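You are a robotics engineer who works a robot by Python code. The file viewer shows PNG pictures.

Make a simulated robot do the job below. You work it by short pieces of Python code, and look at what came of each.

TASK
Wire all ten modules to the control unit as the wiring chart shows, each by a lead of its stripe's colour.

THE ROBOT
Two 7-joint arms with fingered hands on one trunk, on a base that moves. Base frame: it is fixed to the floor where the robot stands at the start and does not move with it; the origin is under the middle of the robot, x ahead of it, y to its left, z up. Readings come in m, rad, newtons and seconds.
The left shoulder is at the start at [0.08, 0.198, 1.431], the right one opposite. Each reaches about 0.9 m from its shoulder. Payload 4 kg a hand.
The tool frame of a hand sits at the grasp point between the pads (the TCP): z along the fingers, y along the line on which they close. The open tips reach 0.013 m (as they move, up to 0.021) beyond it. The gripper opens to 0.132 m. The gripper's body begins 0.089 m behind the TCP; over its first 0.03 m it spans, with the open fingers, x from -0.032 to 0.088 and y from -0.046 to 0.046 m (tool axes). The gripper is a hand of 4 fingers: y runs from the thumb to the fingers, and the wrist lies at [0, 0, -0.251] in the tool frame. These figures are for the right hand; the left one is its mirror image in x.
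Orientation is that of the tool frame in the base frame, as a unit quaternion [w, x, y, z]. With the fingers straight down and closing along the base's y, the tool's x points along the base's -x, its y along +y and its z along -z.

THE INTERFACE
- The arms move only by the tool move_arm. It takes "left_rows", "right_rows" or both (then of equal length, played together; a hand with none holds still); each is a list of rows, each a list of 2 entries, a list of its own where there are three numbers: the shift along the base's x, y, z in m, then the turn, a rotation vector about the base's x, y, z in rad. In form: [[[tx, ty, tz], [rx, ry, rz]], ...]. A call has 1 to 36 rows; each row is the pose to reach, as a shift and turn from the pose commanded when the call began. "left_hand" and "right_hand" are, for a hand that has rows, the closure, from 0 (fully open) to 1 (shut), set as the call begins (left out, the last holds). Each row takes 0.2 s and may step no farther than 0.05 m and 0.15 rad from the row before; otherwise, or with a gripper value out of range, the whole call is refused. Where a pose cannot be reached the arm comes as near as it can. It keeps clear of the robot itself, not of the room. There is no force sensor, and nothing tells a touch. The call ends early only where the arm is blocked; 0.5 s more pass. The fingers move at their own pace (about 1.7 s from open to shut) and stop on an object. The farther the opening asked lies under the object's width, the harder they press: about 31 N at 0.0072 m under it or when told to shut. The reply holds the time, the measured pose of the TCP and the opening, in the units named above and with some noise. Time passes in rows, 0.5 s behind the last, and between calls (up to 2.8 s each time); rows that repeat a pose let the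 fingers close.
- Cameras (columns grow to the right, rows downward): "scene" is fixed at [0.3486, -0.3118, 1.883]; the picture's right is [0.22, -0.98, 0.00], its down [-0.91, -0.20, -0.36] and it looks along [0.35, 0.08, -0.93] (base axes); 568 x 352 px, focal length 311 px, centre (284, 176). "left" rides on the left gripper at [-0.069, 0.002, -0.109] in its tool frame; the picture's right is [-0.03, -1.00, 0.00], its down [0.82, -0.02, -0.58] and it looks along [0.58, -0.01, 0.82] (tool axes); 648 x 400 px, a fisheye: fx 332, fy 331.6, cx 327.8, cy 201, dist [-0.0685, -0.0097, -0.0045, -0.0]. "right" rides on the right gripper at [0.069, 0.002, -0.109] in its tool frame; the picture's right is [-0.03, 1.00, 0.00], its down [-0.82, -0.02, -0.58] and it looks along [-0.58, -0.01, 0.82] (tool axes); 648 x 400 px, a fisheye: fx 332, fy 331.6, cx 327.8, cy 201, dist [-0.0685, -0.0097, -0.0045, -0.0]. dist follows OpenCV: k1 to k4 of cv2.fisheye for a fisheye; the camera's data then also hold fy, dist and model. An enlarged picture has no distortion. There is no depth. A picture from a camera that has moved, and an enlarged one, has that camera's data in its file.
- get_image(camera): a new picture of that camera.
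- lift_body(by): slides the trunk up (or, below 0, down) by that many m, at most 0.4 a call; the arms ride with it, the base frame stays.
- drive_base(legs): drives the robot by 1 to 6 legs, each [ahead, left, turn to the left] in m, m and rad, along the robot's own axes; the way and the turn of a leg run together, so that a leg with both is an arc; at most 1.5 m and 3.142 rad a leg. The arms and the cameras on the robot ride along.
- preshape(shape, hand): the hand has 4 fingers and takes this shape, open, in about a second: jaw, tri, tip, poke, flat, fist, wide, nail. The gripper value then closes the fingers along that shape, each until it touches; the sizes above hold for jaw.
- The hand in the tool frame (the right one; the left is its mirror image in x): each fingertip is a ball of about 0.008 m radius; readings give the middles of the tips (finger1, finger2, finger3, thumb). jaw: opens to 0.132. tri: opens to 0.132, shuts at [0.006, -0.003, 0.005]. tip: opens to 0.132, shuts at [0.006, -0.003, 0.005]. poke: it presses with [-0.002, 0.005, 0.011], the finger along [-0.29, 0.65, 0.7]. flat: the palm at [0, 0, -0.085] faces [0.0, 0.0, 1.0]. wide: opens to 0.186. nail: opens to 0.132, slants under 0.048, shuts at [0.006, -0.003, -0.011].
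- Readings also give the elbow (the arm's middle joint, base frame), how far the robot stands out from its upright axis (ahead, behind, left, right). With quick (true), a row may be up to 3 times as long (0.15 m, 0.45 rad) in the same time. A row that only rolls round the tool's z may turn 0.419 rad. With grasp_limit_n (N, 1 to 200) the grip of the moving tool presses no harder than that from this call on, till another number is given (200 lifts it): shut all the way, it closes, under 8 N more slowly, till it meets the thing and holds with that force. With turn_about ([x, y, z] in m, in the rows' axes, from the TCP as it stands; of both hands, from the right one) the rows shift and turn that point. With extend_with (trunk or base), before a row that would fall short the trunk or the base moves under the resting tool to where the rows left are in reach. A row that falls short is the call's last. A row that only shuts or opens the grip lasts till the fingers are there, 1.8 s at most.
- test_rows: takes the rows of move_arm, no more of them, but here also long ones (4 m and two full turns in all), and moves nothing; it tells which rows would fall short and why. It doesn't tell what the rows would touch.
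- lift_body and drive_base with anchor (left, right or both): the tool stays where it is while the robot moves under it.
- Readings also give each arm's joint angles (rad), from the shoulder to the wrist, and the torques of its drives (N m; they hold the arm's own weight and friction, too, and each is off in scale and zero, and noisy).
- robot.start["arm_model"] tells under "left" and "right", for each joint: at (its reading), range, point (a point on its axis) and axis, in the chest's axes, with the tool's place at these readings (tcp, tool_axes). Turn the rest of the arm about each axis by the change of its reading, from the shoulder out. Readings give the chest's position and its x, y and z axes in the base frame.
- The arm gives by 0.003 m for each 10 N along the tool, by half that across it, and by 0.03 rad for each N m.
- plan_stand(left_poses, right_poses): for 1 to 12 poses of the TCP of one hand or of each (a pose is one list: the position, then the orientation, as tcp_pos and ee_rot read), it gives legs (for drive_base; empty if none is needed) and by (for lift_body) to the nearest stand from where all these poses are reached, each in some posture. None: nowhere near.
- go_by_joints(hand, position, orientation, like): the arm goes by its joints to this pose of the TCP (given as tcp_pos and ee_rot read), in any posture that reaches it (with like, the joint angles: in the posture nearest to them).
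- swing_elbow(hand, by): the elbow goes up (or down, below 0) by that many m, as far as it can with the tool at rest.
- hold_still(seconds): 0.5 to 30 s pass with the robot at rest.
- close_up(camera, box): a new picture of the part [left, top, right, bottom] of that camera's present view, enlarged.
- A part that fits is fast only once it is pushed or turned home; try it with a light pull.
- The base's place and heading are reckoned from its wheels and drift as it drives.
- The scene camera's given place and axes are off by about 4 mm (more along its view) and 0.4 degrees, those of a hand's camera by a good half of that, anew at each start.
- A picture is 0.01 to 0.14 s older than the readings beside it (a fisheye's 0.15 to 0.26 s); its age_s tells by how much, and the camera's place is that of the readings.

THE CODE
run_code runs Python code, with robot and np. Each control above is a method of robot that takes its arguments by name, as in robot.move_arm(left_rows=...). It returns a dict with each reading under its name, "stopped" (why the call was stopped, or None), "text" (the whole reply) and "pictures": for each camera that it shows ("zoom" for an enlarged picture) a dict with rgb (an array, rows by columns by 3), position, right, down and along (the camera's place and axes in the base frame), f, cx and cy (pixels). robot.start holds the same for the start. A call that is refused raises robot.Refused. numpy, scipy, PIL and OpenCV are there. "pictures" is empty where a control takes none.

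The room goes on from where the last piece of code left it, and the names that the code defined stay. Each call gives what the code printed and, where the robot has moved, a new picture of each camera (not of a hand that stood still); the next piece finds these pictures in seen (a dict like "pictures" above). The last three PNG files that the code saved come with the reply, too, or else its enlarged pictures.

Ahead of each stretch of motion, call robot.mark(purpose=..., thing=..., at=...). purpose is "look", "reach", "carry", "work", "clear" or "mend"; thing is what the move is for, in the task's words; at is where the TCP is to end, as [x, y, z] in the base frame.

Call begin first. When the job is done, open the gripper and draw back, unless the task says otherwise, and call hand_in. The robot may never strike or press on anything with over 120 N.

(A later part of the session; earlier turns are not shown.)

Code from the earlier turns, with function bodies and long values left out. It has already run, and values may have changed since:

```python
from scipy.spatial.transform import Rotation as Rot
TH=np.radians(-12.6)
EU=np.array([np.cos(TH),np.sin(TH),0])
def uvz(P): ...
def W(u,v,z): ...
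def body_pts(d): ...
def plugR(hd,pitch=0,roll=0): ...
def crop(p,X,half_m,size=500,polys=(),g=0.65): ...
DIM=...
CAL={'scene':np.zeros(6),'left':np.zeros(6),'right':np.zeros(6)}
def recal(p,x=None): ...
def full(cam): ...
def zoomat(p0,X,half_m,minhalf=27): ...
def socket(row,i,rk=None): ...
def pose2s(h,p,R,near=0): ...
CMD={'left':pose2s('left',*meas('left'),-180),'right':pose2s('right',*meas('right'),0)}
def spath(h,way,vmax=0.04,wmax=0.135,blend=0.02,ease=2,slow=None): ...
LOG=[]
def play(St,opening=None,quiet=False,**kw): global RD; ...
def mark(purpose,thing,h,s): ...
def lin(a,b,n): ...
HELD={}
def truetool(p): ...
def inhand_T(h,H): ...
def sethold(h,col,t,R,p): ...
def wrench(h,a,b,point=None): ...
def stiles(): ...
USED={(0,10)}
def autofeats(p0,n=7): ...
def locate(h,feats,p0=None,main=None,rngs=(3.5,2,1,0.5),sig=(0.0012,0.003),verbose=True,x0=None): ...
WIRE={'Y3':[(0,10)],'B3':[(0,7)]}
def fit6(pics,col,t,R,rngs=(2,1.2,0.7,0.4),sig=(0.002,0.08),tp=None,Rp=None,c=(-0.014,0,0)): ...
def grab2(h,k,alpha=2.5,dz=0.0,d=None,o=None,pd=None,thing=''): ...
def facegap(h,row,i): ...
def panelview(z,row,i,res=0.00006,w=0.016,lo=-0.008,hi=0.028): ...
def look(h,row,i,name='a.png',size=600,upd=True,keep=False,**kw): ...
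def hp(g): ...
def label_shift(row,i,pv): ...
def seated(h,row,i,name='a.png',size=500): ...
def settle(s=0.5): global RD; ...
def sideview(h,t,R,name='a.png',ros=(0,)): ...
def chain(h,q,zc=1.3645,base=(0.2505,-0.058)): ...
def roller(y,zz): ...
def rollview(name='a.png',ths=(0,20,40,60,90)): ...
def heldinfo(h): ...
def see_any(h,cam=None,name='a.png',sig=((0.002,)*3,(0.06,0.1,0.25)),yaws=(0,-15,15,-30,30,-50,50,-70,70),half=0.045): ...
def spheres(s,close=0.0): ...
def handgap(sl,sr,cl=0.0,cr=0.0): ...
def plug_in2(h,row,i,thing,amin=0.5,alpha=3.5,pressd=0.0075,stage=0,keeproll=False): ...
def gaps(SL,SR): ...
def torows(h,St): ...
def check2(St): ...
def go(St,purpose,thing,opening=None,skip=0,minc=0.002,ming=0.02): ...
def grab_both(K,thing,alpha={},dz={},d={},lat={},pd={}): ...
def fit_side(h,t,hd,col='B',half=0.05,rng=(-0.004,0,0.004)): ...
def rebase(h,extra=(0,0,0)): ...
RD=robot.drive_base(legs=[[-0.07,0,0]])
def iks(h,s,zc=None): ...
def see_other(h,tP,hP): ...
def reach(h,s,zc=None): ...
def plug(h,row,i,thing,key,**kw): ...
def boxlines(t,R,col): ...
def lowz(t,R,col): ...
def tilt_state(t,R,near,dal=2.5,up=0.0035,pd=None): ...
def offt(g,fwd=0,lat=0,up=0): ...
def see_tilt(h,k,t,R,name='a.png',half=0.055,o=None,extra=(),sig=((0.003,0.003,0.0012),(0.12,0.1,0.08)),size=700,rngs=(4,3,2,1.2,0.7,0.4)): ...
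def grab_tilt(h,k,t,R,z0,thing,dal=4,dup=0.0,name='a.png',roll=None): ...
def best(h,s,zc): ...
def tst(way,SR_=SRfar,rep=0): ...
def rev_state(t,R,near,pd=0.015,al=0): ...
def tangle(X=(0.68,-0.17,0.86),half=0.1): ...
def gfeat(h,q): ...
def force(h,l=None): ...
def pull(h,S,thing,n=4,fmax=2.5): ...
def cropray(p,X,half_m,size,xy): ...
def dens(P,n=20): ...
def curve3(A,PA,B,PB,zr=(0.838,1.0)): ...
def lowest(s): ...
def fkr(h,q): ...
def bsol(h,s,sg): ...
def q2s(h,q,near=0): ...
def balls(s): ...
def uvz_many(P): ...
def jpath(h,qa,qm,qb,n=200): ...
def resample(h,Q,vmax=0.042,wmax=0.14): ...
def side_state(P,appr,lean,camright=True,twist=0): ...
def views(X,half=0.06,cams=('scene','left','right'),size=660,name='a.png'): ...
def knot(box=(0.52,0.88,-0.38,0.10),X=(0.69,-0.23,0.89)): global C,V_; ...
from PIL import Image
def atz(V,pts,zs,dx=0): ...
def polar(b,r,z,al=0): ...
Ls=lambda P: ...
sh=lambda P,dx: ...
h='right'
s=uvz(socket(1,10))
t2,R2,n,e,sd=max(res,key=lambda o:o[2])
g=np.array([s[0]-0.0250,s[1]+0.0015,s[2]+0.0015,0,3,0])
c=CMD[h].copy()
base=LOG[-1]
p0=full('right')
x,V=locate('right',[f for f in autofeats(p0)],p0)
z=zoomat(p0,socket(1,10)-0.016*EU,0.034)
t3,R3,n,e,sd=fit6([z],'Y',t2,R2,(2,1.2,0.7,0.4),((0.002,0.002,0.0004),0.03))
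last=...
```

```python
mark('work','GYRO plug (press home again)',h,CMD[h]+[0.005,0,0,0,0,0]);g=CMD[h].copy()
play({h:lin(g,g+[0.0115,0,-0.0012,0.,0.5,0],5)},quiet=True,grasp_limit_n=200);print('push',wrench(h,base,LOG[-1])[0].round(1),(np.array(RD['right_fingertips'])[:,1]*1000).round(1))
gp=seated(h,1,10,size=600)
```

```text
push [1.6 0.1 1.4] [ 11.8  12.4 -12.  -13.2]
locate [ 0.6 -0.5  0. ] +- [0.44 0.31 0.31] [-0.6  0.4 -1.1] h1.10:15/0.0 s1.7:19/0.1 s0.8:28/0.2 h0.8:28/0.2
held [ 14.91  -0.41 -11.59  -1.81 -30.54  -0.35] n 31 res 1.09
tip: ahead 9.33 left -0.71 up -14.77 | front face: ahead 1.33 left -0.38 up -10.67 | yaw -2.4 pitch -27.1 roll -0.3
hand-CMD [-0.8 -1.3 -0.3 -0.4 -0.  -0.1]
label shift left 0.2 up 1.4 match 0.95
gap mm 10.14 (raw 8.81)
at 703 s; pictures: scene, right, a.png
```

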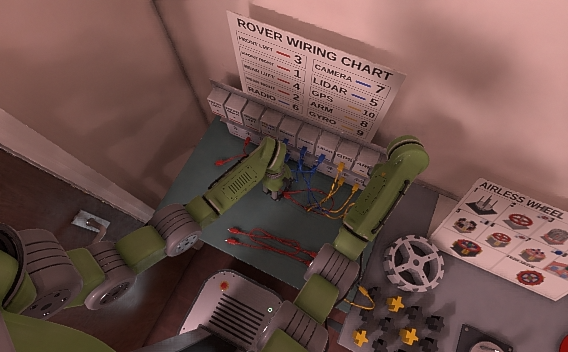

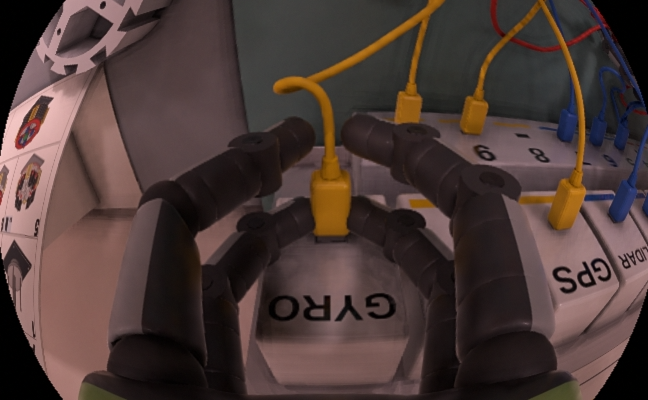

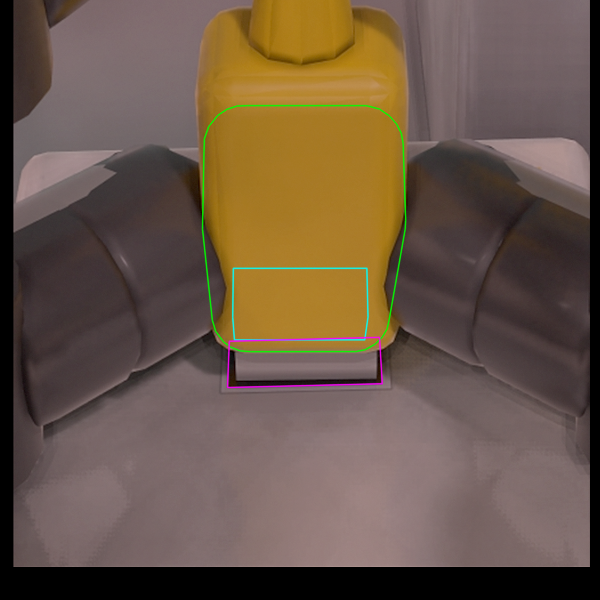

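```python
g=np.array([s[0]-0.0262,s[1]+0.0015,s[2]-0.002,0,2,0]);c=CMD[h].copy()
mark('mend','GYRO plug (partly pulled out)',h,g);play({h:[c,c]+lin(c,g,3)},{h:0.0235},quiet=True);settle()
def seeG(name):
    global t3,R3,z
    p0=full('right');x,V=locate('right',[f for f in autofeats(p0)],p0,verbose=False);z=zoomat(p0,socket(1,10)-0.016*EU,0.034);recal(z,CAL['right']+x)
    res=[fit6([z],'Y',socket(1,10)-d*EU,plugR(TH,np.radians(pt)),(3,2,1.2,0.7,0.4),((0.002,0.002,0.0005),0.1)) for d in (0.002,0.006) for pt in (-6,0,6)]
    t3,R3,n,e,sd=max(res,key=lambda o:o[2]);tp=pose2s('right',*truetool(z),0)
    print((uvz(t3-socket(1,10))*1000).round(1),Rot.from_matrix(plugR(TH).T@R3).as_euler('ZYX',degrees=True).round(1),n,'pinch rel plug',(R3.T@(W(*tp[:3])-t3)*1000).round(1),(np.array(LOG[-1]['right_fingertips'])[:,1]*1000).round(1))
    Image.fromarray(crop(z,socket(1,10)-0.016*EU,0.034,600,[(t3+body_pts(DIM['Y'])@R3.T,(0,255,0),True)])).save(name)
seeG('a.png')
```

```text
[-5.3 -0.2 -0.9] [ 0.6 -0.1  1.1] 79 pinch rel plug [-20.2   0.2  -1.1] [ 20.   20.1 -19.3 -19. ]
at 705 s; pictures: scene, right, a.png
```

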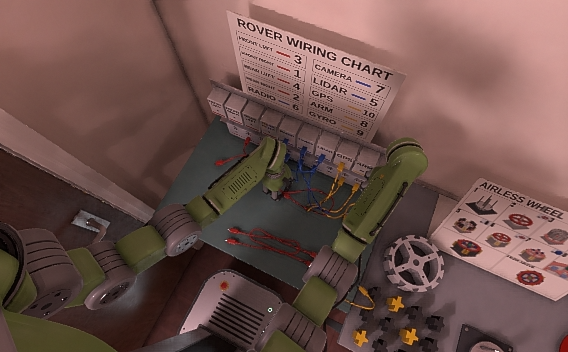

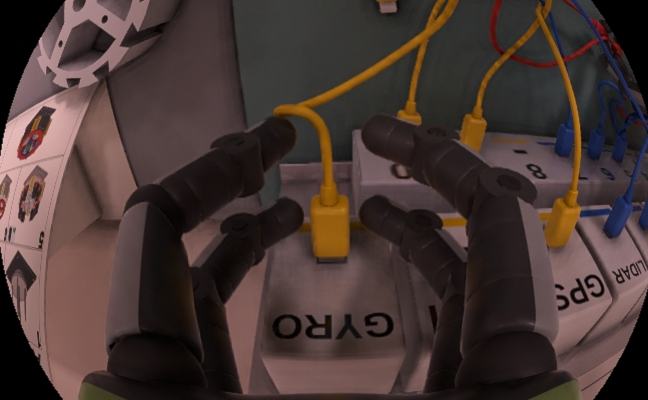

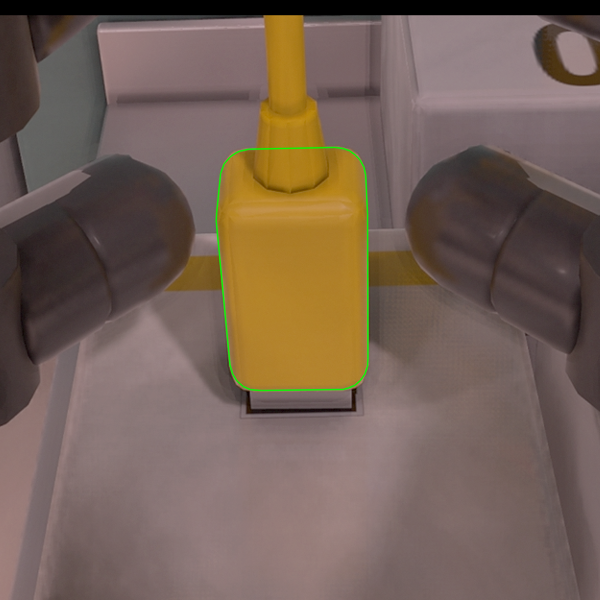

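```python
mark('work','GYRO plug (press home again)',h,CMD[h]+[0.005,0,0,0,0,0]);g=CMD[h].copy()
play({h:[g]*4},{h:DIM['Y']['W']-0.0085},quiet=True);base=LOG[-1];seeG('a.png')
play({h:lin(g,g+[0.005,0,0.0006,0,0,0],3)},quiet=True);print('push',wrench(h,base,LOG[-1])[0].round(1));seeG('b.png')
```

```text
[-5.6 -0.2 -0.8] [0.6 0.9 0.5] 78 pinch rel plug [-19.9   0.2  -1.4] [  4.7  12.9 -13.2  -9.6]
push [0.9 0.3 0.8]
[-4.9  0.  -1.6] [ 0.5 -2.7 -0.3] 77 pinch rel plug [-15.4  -0.1   0.9] [  9.4  14.8 -13.9  -9.7]
at 708 s; pictures: scene, right, a.png, b.png
```

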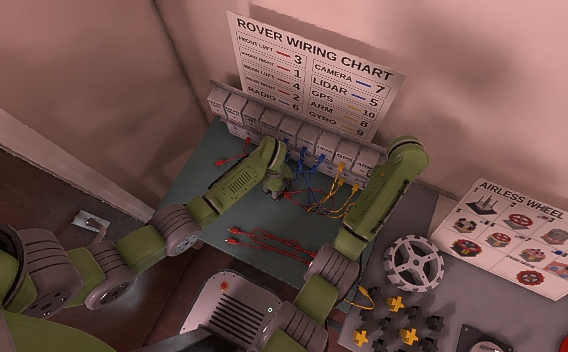

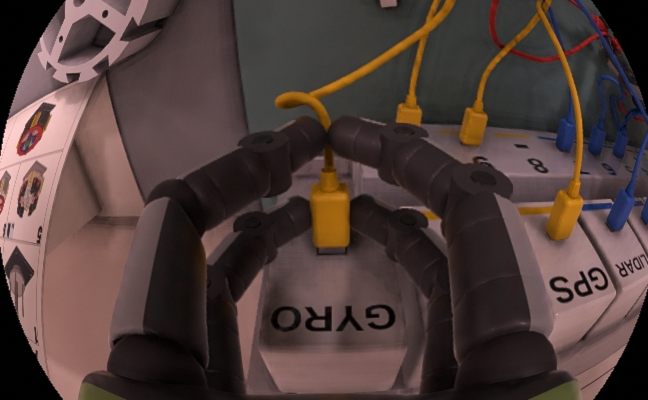

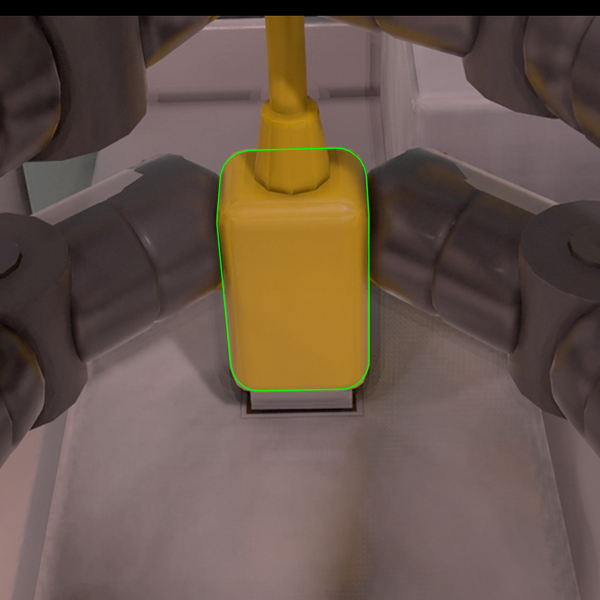

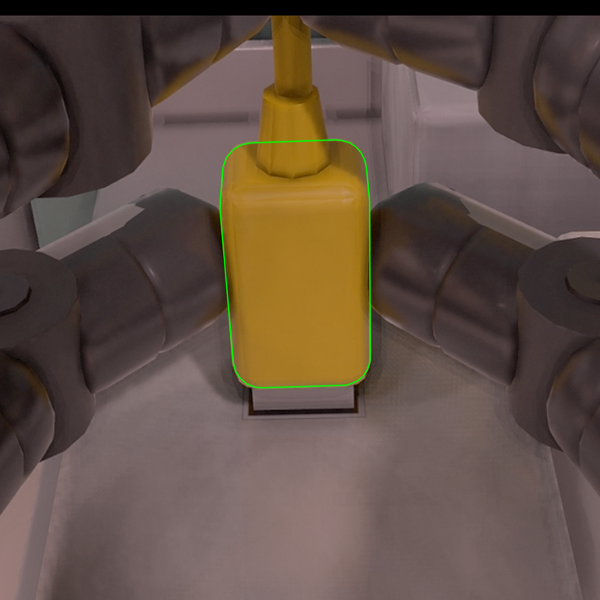

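```python
print(RD['text'])
for l in LOG[-40:]:
    print(round(l['time'],1),l['right_width'],(np.array(l['right_fingertips'])[:,1]*1000).round(1),(np.array(l['right_fingertips'])[:,2]*1000).round(1),'|',(np.array(l['left_fingertips'])[:,1]*1000).round(1))
print([l['text'][-200:] for l in LOG if 'limit' in l.get('text','')][:5])
```

```text
time: 708.4
left_tcp_pos: [0.6833, -0.2159, 0.8711]
left_ee_rot: [-0.047, -0.527, 0.848, -0.027]
left_width: 0.0107
left_shape: tip
left_fingertips: [[-0.0182, 0.0119, 0.0053], [0.0182, 0.0118, 0.0034], [0.0179, -0.011, 0.0044], [-0.0184, -0.0112, 0.0032]]
left_joint angles: [-0.368, 0.145, 0.789, 0.684, 2.609, 1.955, -0.504]
left_joint torques: [-0.45, 13.39, 13.42, 5.09, -0.14, 0.18, 0.05]
left_elbow: [0.4364, -0.0206, 1.144]
right_tcp_pos: [0.709, -0.5148, 0.9939]
right_ee_rot: [0.018, 0.113, 0.993, -0.004]
right_width: 0.0071
right_shape: jaw
right_fingertips: [[0.0179, 0.0094, 0.0039], [-0.0183, 0.0148, 0.0066], [-0.0182, -0.0139, 0.0055], [0.0186, -0.0097, 0.0056]]
right_joint angles: [0.169, 0.543, 0.365, 1.059, 2.161, 2.498, 0.422]
right_joint torques: [0.7, 17.62, 13.11, 7.7, 0.19, -0.07, 0.0]
right_elbow: [0.426, -0.3979, 1.1625]
right joints allow a turn about the tool's z of: [2.618, -3.665]
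trunk travel left (down, up): [-0.791, 0.049]
robot x, y, heading: [0.1669, -0.0963, -0.221]
stands out: [0.67, 0.275, 0.284, 0.345]
chest position: [0.1705, -0.0963, 1.3803]
chest axes: [[0.9753, -0.2209, -0.0028], [0.2209, 0.9753, 0.0007], [0.0026, -0.0013, 1.0]]
628.0 0.0331 [ 24.8  24.8 -25.  -25.3] [4.5 5.8 4.9 5.4] | [ 19.   18.6 -18.1 -17.6]
629.5 0.0338 [ 24.8  24.8 -25.  -25.3] [4.5 5.8 4.9 5.4] | [ 11.9  11.8 -11.  -11.2]
631.3 0.0332 [ 24.8  26.1 -25.  -25.3] [4.5 5.5 4.9 5.4] | [ 11.9  11.8 -11.  -11.2]
631.8 0.0332 [ 24.8  26.1 -25.  -25.3] [4.5 5.5 4.9 5.4] | [ 11.9  11.8 -11.  -11.2]
633.7 0.0332 [ 24.8  26.1 -25.  -25.3] [4.5 5.5 4.9 5.4] | [ 11.9  11.8 -11.  -11.2]
634.3 0.0332 [ 24.8  26.1 -25.  -25.3] [4.5 5.5 4.9 5.4] | [ 11.9  11.8 -11.  -11.2]
640.9 0.0169 [ 17.4  17.5 -17.7 -16.9] [5.3 4.4 5.4 6.8] | [ 11.9  11.8 -11.  -11.2]
641.8 0.0169 [ 17.4  17.5 -17.7 -16.9] [5.3 4.4 5.4 6.8] | [ 11.9  11.8 -11.  -11.2]
647.8 0.0169 [ 17.4  17.5 -17.7 -16.9] [5.3 4.4 5.4 6.8] | [ 11.9  11.8 -11.  -11.2]
648.4 0.0169 [ 17.4  17.5 -17.7 -16.9] [5.3 4.4 5.4 6.8] | [ 11.9  11.8 -11.  -11.2]
651.2 0.0266 [ 21.8  22.  -21.7 -21.8] [5.2 6.3 5.6 6.2] | [ 11.9  11.8 -11.  -11.2]
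652.8 0.0002 [ 8.8  6.3 -5.8 -3.8] [6.7 7.7 6.7 6.8] | [ 11.9  11.8 -11.  -11.2]
658.7 0.0241 [ 19.7  19.8 -19.7 -19.6] [5.2 5.3 5.1 4.9] | [ 11.9  11.8 -11.  -11.2]
659.3 0.0241 [ 19.7  19.8 -19.7 -19.6] [5.2 5.3 5.1 4.9] | [ 11.9  11.8 -11.  -11.2]
669.2 0.0279 [ 22.1  21.3 -22.2 -22.3] [4.7 4.6 5.4 5.2] | [ 11.9  11.8 -11.  -11.2]
670.9 0.0098 [  9.3  15.4 -13.4  -8.8] [4.  4.8 6.6 2.5] | [ 11.9  11.8 -11.  -11.2]
676.1 0.0046 [  9.1  11.7 -11.2  -8.1] [5.5 4.9 4.8 5.6] | [ 11.9  11.8 -11.  -11.2]
678.1 0.0052 [  9.1  11.5 -11.5  -9. ] [5.5 4.9 5.9 5.7] | [ 11.9  11.8 -11.  -11.2]
679.8 0.0074 [ 10.7  12.4 -11.5 -11.8] [4.4 4.5 5.9 5. ] | [ 11.9  11.8 -11.  -11.2]
682.5 0.0229 [ 20.3  20.4 -19.9 -20.1] [5.1 4.6 5.9 4.6] | [ 11.9  11.8 -11.  -11.2]
683.0 0.0229 [ 20.3  20.4 -19.9 -20.1] [5.1 4.6 5.9 4.6] | [ 11.9  11.8 -11.  -11.2]
685.2 0.0229 [ 20.3  20.4 -19.9 -20.1] [5.1 4.6 5.9 4.6] | [ 11.9  11.8 -11.  -11.2]
685.7 0.0229 [ 20.3  20.4 -19.9 -20.1] [5.1 4.6 5.9 4.6] | [ 11.9  11.8 -11.  -11.2]
687.0 0.0229 [ 20.3  20.4 -19.9 -20.1] [5.1 4.6 5.9 4.6] | [ 11.9  11.8 -11.  -11.2]
688.5 0.0072 [  9.3  15.2 -13.7 -10.5] [3.8 5.8 6.  4.8] | [ 11.9  11.8 -11.  -11.2]
689.1 0.0081 [ 11.7  13.9 -15.3 -12.3] [5.6 6.5 5.6 4.7] | [ 11.9  11.8 -11.  -11.2]
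691.0 0.0078 [ 11.7  12.3 -11.7 -12.3] [5.6 5.5 4.5 4.7] | [ 11.9  11.8 -11.  -11.2]
693.3 0.0229 [ 19.6  20.  -20.2 -20.7] [5.9 5.9 5.5 4.9] | [ 11.9  11.8 -11.  -11.2]
693.8 0.0229 [ 19.6  20.  -20.2 -20.7] [5.9 5.9 5.5 4.9] | [ 11.9  11.8 -11.  -11.2]
695.3 0.0092 [ 12.8  13.7 -15.  -13.3] [5.6 5.6 6.4 4.9] | [ 11.9  11.8 -11.  -11.2]
695.8 0.0083 [ 12.8  13.7 -13.9 -12.2] [5.6 5.6 5.8 4.8] | [ 11.9  11.8 -11.  -11.2]
697.2 0.0083 [ 12.8  13.3 -13.4 -12.2] [5.6 4.8 5.7 4.8] | [ 11.9  11.8 -11.  -11.2]
699.1 0.0231 [ 20.4  18.3 -19.4 -19.9] [5.1 4.8 5.  5.4] | [ 11.9  11.8 -11.  -11.2]
700.6 0.0102 [ 11.8  15.2 -15.2 -11.8] [5.1 6.1 5.6 4.8] | [ 11.9  11.8 -11.  -11.2]
701.2 0.0096 [ 11.8  13.7 -13.6 -13.2] [5.1 6.2 6.4 4.1] | [ 11.9  11.8 -11.  -11.2]
702.7 0.0096 [ 11.8  12.4 -12.  -13.2] [5.1 5.1 5.  4.1] | [ 11.9  11.8 -11.  -11.2]
704.6 0.0235 [ 20.   20.1 -19.3 -19. ] [4.9 5.6 4.9 5.3] | [ 11.9  11.8 -11.  -11.2]
705.1 0.0235 [ 20.   20.1 -19.3 -19. ] [4.9 5.6 4.9 5.3] | [ 11.9  11.8 -11.  -11.2]
707.2 0.0087 [  4.7  12.9 -13.2  -9.6] [2.  4.9 5.5 3.6] | [ 11.9  11.8 -11.  -11.2]
708.4 0.0071 [  9.4  14.8 -13.9  -9.7] [3.9 6.6 5.5 5.6] | [ 11.9  11.8 -11.  -11.2]
[]
at 708 s; pictures: none, as the robot has not moved
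```

```python
g=np.array([s[0]-0.0262,s[1]+0.0015,s[2]-0.0008,-4,13,0]);c=CMD[h].copy()
mark('mend','GYRO plug (partly pulled out)',h,g);play({h:[c,c]+lin(c,g,3)},{h:0.0235},quiet=True)
play({h:[g]*4},{h:DIM['Y']['W']-0.0075},quiet=True);print((np.array(LOG[-1]['right_fingertips'])[:,1]*1000).round(1));settle(1.5);base=LOG[-1];seeG('a.png')
```

```text
[ 12.4  14.4 -14.2 -11.9]
[-5.5  0.1 -1.1] [-0.7 -4.2 -0.2] 68 pinch rel plug [-19.7  -0.4   2. ] [ 12.4  14.4 -13.9 -11.9]
at 715 s; pictures: scene, right, a.png
```

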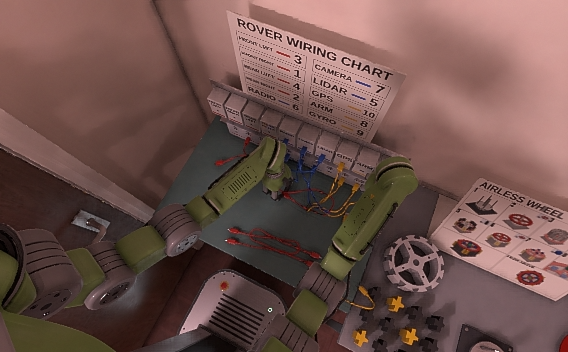

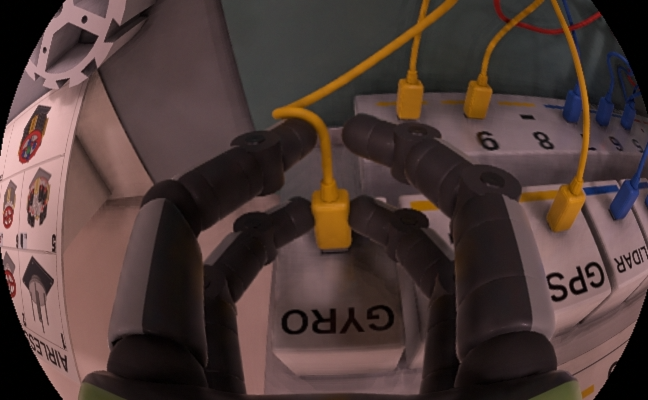

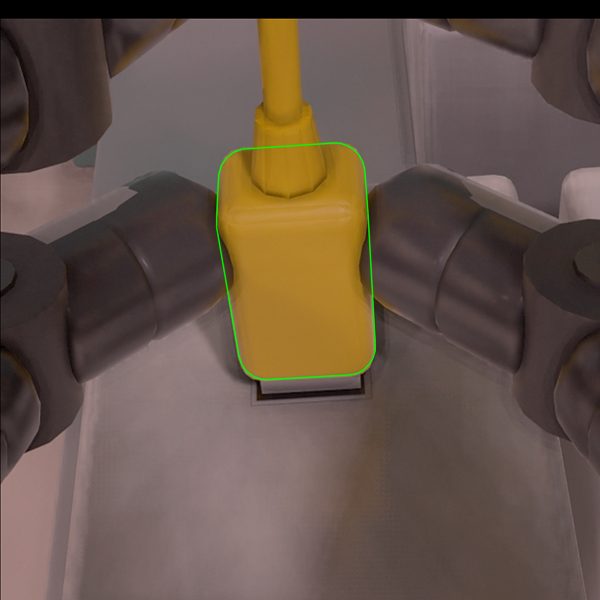

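```python
import linecache,re
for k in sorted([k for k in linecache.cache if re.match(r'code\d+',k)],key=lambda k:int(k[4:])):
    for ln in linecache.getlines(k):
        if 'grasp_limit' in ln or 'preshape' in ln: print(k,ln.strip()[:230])
prev=None
for l in LOG:
    y=np.array(l['right_fingertips'])[:,1]*1000;f=round(y[1]-y[2],1);r=round(y[0]-y[3],1)
    if 0.005<l['right_width']<0.0125 and (f,r)!=prev: print(round(l['time'],1),'front',f,'rear',r,uvz(np.array(l['right_tcp_pos'])).round(3));prev=(f,r)
```

```text
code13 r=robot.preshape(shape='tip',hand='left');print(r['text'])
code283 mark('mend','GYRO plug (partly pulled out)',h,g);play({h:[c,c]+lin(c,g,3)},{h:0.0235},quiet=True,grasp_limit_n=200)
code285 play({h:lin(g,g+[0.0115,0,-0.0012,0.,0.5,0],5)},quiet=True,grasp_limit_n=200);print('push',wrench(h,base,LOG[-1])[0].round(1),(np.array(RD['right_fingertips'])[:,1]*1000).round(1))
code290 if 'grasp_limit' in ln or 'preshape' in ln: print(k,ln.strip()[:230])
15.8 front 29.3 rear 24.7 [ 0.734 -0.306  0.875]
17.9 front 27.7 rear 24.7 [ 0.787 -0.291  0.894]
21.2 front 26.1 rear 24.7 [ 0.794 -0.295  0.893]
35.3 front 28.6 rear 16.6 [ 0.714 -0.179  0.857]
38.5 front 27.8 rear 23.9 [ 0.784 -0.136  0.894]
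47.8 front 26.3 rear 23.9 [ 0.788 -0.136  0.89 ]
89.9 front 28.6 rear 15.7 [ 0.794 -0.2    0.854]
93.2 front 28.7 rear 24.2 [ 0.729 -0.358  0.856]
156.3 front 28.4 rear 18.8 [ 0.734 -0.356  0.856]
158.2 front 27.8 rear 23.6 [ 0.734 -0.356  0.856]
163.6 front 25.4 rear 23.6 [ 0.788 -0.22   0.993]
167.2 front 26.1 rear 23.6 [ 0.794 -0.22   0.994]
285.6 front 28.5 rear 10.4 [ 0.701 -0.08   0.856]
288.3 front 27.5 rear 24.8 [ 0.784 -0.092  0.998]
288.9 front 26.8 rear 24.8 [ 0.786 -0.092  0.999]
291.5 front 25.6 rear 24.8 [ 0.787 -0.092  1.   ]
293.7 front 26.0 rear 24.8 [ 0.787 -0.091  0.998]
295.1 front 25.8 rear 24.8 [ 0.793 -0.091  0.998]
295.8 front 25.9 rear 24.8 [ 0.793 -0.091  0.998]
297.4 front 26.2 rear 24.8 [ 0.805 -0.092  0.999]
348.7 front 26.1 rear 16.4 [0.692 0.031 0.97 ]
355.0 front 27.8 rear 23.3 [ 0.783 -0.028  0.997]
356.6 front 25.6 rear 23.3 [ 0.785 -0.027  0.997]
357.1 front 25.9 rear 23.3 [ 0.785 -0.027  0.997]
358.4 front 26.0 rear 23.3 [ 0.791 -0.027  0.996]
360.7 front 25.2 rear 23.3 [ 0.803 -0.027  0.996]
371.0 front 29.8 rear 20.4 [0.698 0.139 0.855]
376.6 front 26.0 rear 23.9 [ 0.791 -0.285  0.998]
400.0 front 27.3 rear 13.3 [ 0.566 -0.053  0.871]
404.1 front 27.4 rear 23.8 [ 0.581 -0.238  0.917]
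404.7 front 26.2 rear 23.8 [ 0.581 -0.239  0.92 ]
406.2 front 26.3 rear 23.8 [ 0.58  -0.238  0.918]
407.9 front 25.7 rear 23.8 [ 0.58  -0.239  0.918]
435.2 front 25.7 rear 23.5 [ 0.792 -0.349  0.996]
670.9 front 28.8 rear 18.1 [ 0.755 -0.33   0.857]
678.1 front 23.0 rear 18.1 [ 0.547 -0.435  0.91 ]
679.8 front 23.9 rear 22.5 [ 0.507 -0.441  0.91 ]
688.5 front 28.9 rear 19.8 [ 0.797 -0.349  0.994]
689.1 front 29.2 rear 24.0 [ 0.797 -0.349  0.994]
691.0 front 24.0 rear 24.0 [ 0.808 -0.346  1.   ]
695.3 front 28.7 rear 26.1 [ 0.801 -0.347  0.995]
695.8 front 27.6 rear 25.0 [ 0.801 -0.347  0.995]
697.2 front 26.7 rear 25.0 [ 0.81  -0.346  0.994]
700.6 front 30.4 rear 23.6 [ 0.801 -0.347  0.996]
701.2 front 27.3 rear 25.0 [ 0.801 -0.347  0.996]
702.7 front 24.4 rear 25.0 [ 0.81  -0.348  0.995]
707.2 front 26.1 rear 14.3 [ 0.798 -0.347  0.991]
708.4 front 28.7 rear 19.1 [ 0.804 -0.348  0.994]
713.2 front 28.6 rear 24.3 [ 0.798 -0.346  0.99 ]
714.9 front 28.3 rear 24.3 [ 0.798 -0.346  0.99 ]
at 715 s; pictures: none, as the robot has not moved
```

```python
def fgap(h): y=np.array(LOG[-1][h+'_fingertips'])[:,1]*1000;return round(y[1]-y[2],1),round(y[0]-y[3],1)
settle(3.0);print(fgap(h));seeG('a.png')
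```

```text
(np.float64(25.6), np.float64(24.3))
[-5.7  0.1 -1. ] [-0.7 -4.  -0.2] 60 pinch rel plug [-19.5  -0.4   1.8] [ 12.4  13.  -12.6 -11.9]
at 718 s; pictures: scene, a.png
```

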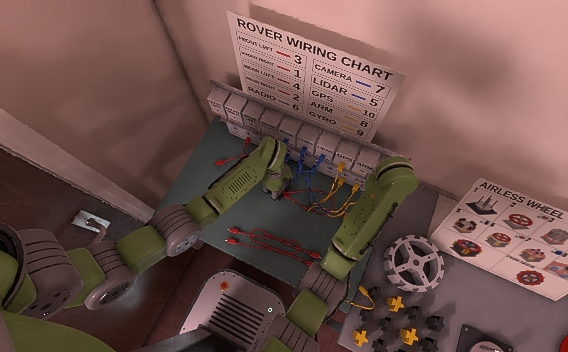

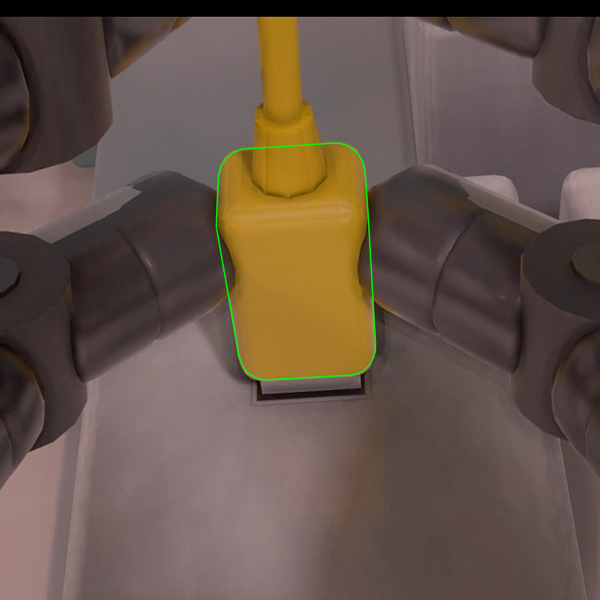

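```python
mark('work','GYRO plug (press home again)',h,CMD[h]+[0.0055,0,0,0,0,0]);g=CMD[h].copy();base=LOG[-1]
play({h:lin(g,g+[0.012,0,0.0014,0,0,0],5)},quiet=True);print('push',wrench(h,base,LOG[-1])[0].round(1),fgap(h));seeG('a.png')
```

```text
push [4.7 0.2 1.1] (np.float64(21.2), np.float64(24.3))
[ 1.8  0.1 -1.2] [ 1.7 -0.4  1.2] 51 pinch rel plug [-17.1   0.5   1.6] [ 12.4   9.9 -11.3 -11.9]
at 720 s; pictures: scene, right, a.png
```

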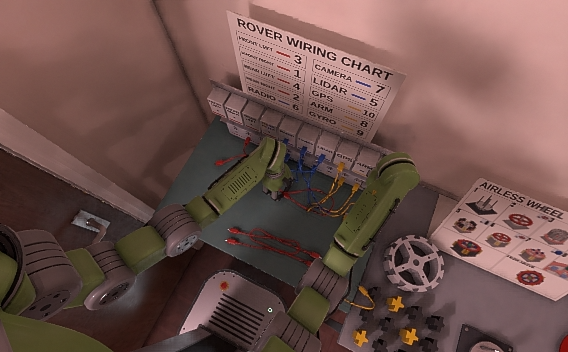

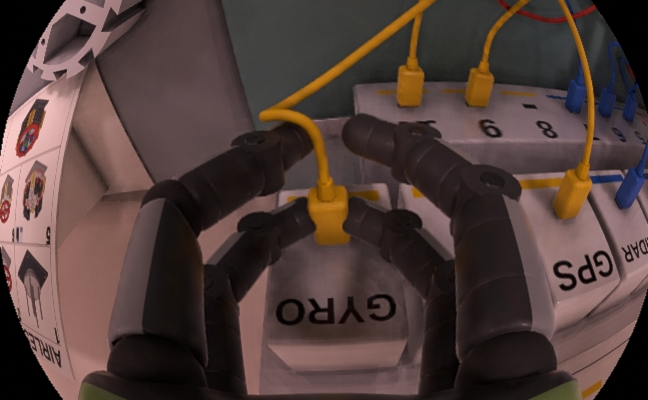

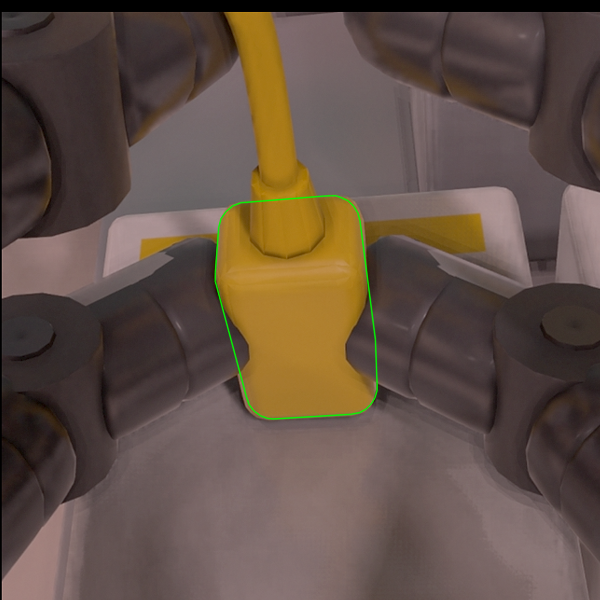

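```python
g=CMD[h].copy();play({h:lin(g,g+[-0.0058,0,0,0,0,0],3)},quiet=True);print('pull',wrench(h,base,LOG[-1])[0].round(1),fgap(h));seeG('a.png')
```

```text
pull [-7.5  1.6  0.3] (np.float64(22.0), np.float64(24.3))
[-2.  -0.3  0.6] [-0.5  3.4  0.5] 55 pinch rel plug [-14.7  -0.4  -1.2] [ 12.4  10.7 -11.3 -11.9]
at 721 s; pictures: scene, a.png
```

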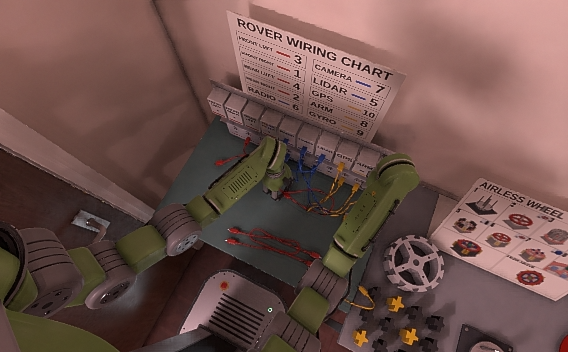

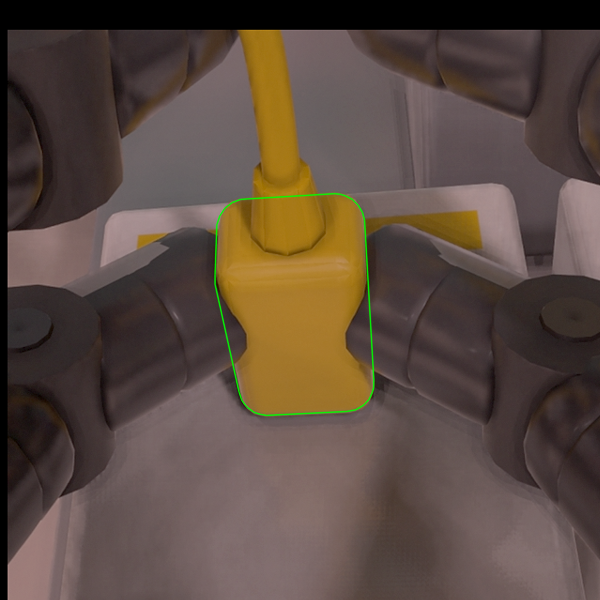

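```python
USED.add((1,10));WIRE['Y2']=[(0,9),(1,10)];c=CMD[h].copy()
S=np.r_[[c,c,c],spath(h,[c+[-0.002,-0.002,0.016,0,-6,0],c+[-0.025,0,0.05,4,-8,0],[0.70,-0.33,1.06,30,6,0],[0.645,-0.30,1.04,70,0,0]],vmax=0.03)]
go({h:S},'clear','GYRO plug',{h:0.04},skip=6);settle()
V_=views((0.70,-0.23,0.90),0.09,cams=('scene','left','right'),size=660)
```

```text
right t=724.9 [ 0.6437 -0.3007  1.04  ] [70. -0.  0.] err mm [-1.3 -0.7 -0. ] deg [-0.  0.  0.] w=39.9 q [ 0.17 -0.49  1.62  0.9   1.95  2.74 -1.01]
at 725 s; pictures: scene, right, a.png
```

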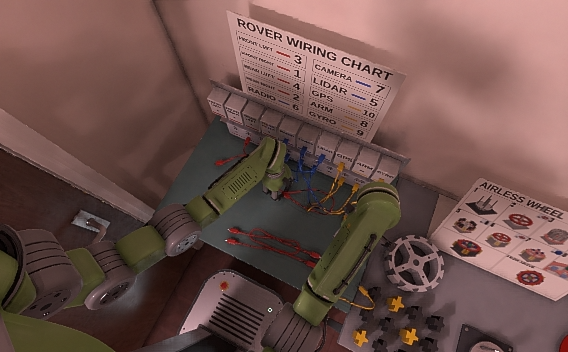

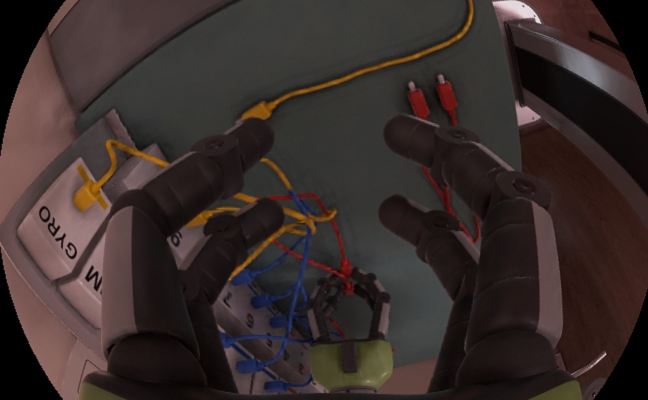

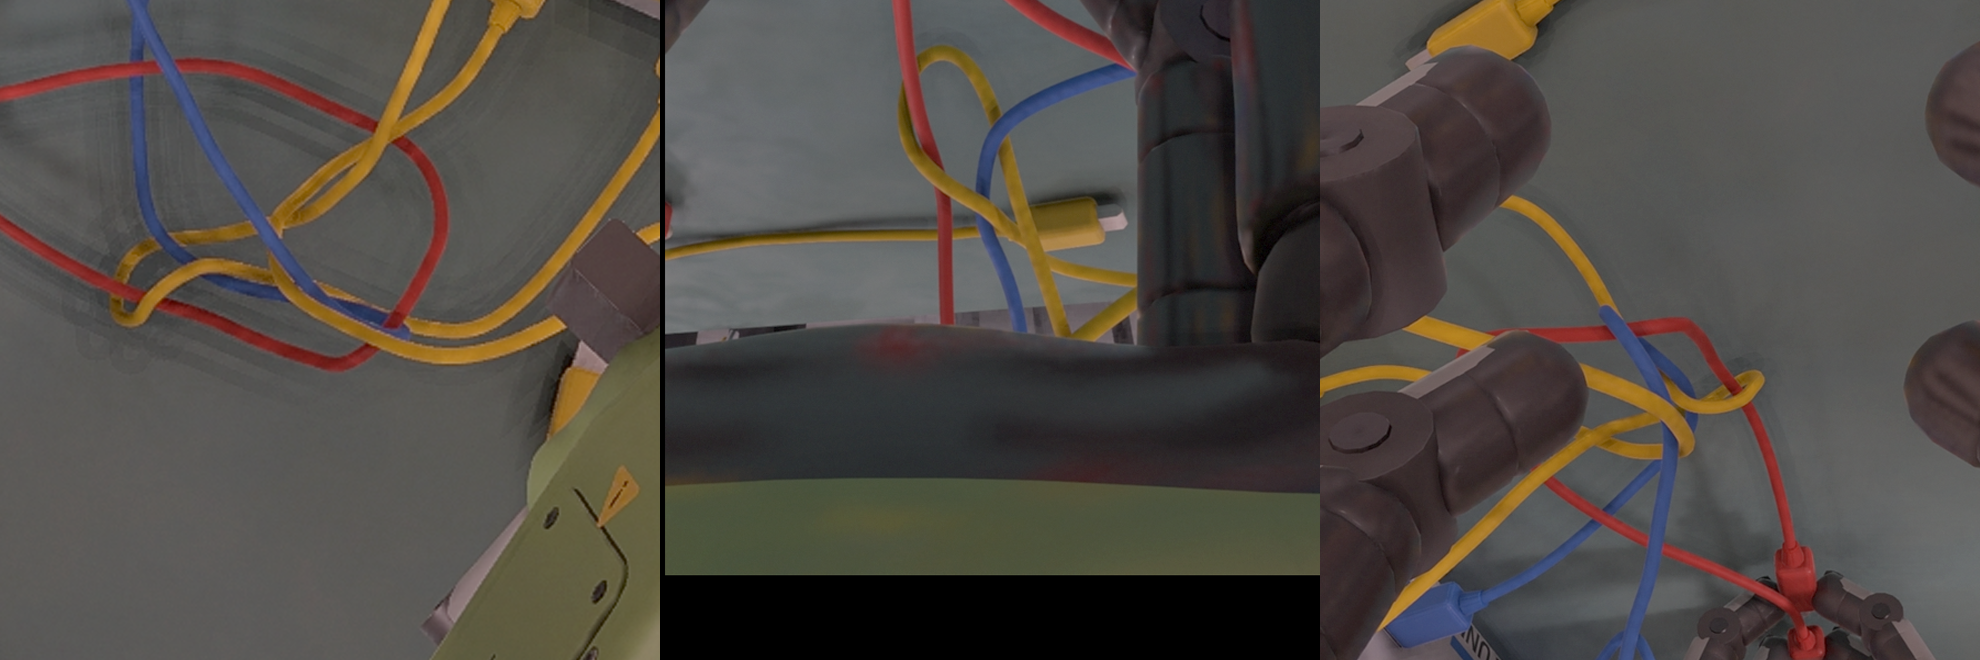

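```python
print('R4');c=curve3(V_['scene'],[(200,315),(260,340),(310,360),(335,366),(360,353),(395,320),(425,270),(440,220)],V_['right'],sh([(1788,540),(1770,460),(1740,395),(1715,362),(1700,338),(1688,326),(1650,327),(1600,333),(1500,338),(1460,352)],1320))
print('B3');c=curve3(V_['scene'],[(230,285),(290,296),(350,312),(400,331),(350,320),(310,292),(270,235)],V_['right'],sh([(1690,415),(1685,385),(1650,348),(1607,312),(1635,345),(1660,390),(1670,440),(1662,520),(1640,640)],1320))
print('Y2');c=curve3(V_['scene'],[(275,265),(300,300),(350,332),(420,355),(480,352),(550,325)],V_['right'],sh([(1660,452),(1688,445),(1675,410),(1640,392),(1590,372),(1490,340),(1410,322)],1320))
```

```text
R4
   (200, 315) [array([ 0.6752, -0.1981,  0.9482]), array([ 0.6985, -0.1953,  0.8641])]
   (260, 340) [array([ 0.669 , -0.2152,  0.9723]), array([ 0.6936, -0.2138,  0.8838])]
   (310, 360) [array([ 0.6892, -0.2285,  0.9022])]
   (335, 366) [array([ 0.6877, -0.2352,  0.9122])]
   (360, 353) [array([ 0.6928, -0.2399,  0.916 ])]
   (395, 320) [array([ 0.7044, -0.2448,  0.9189])]
   (425, 270) [array([ 0.7217, -0.2467,  0.9141])]
   (440, 220) [array([ 0.7399, -0.2453,  0.905 ])]
B3
   (230, 285) [array([ 0.7017, -0.2004,  0.8938]), array([ 0.7041, -0.2001,  0.8848])]
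   (290, 296) [array([ 0.7084, -0.2164,  0.8848])]
   (350, 312) [array([ 0.7078, -0.2331,  0.8969]), array([ 0.707 , -0.2331,  0.9   ]), array([ 0.69  , -0.2329,  0.9569])]
   (400, 331) [array([ 0.6836, -0.246 ,  0.9812])]
   (350, 320) [array([ 0.7035, -0.234 ,  0.9046]), array([ 0.7011, -0.2339,  0.9129]), array([ 0.6909, -0.2338,  0.9474])]
   (310, 292) [array([ 0.7137, -0.2209,  0.8788]), array([ 0.7119, -0.221 ,  0.8852]), array([ 0.6957, -0.2214,  0.9389])]
   (270, 235) [array([ 0.7041, -0.2058,  0.9433])]
Y2
   (275, 265) [array([ 0.702 , -0.21  ,  0.9277]), array([ 0.7101, -0.2094,  0.9   ])]
   (300, 300) [array([ 0.6923, -0.2199,  0.9409]), array([ 0.6973, -0.2197,  0.9233])]
   (350, 332) [array([ 0.6851, -0.2349,  0.9571]), array([ 0.6881, -0.235 ,  0.9464])]
   (420, 355) [array([ 0.6796, -0.2528,  0.9833]), array([ 0.685 , -0.2533,  0.9647])]
   (480, 352) [array([ 0.6904, -0.2664,  0.9705])]
   (550, 325) [array([ 0.7046, -0.2798,  0.9702])]
at 725 s; pictures: none, as the robot has not moved
```

```python
c=CMD['left'].copy();SL=spath('left',[[0.704,-0.119,0.866,-104,6,0]],vmax=0.012)
go({'left':SL},'work','red lead (feed it back through the knot)');settle()
V_=views((0.69,-0.215,0.89),0.09,cams=('scene','left','right'),size=660)
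```

```text
left t=727.0 [ 0.7048 -0.1202  0.8663] [-103.8    6.1   -0.2] err mm [ 0.8 -1.2  0.3] deg [ 0.2  0.1 -0.2] w=10.7 q [-0.45  0.22  0.73  0.66  2.62  1.92 -0.41]
at 728 s; pictures: scene, left, a.png
```

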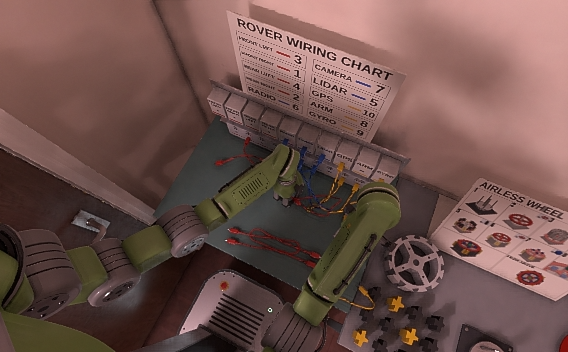

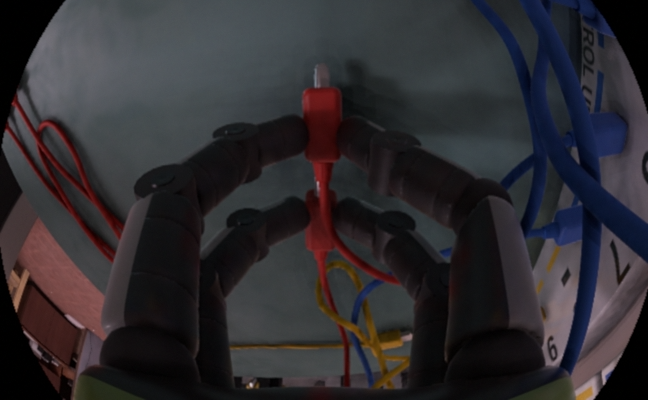

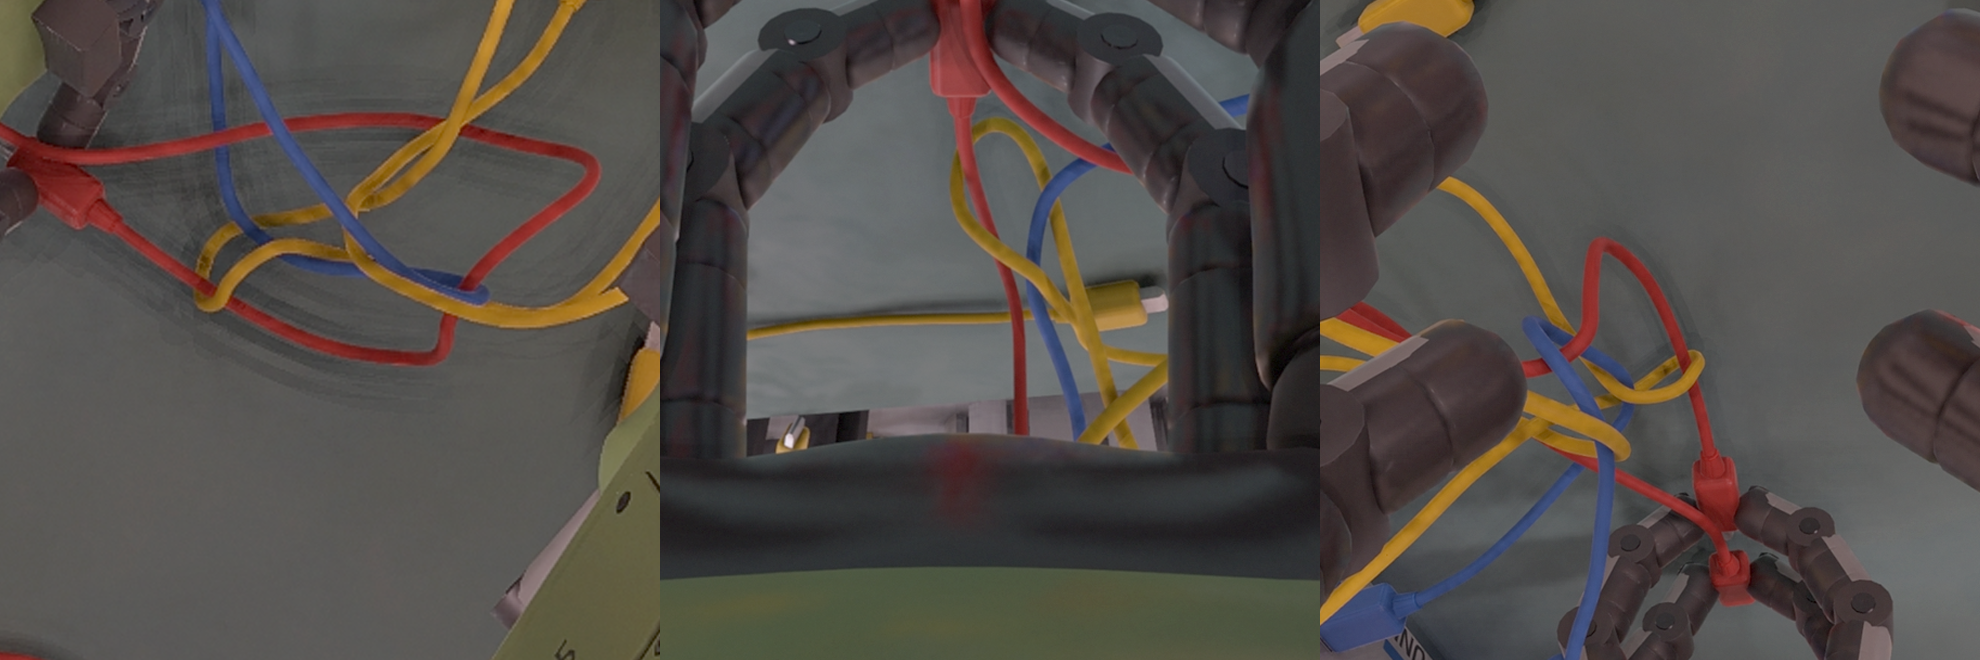

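```python
V_=views((0.697,-0.187,0.872),0.035,cams=('scene','left','right'),size=660)
```

```text
at 728 s; pictures: a.png
```

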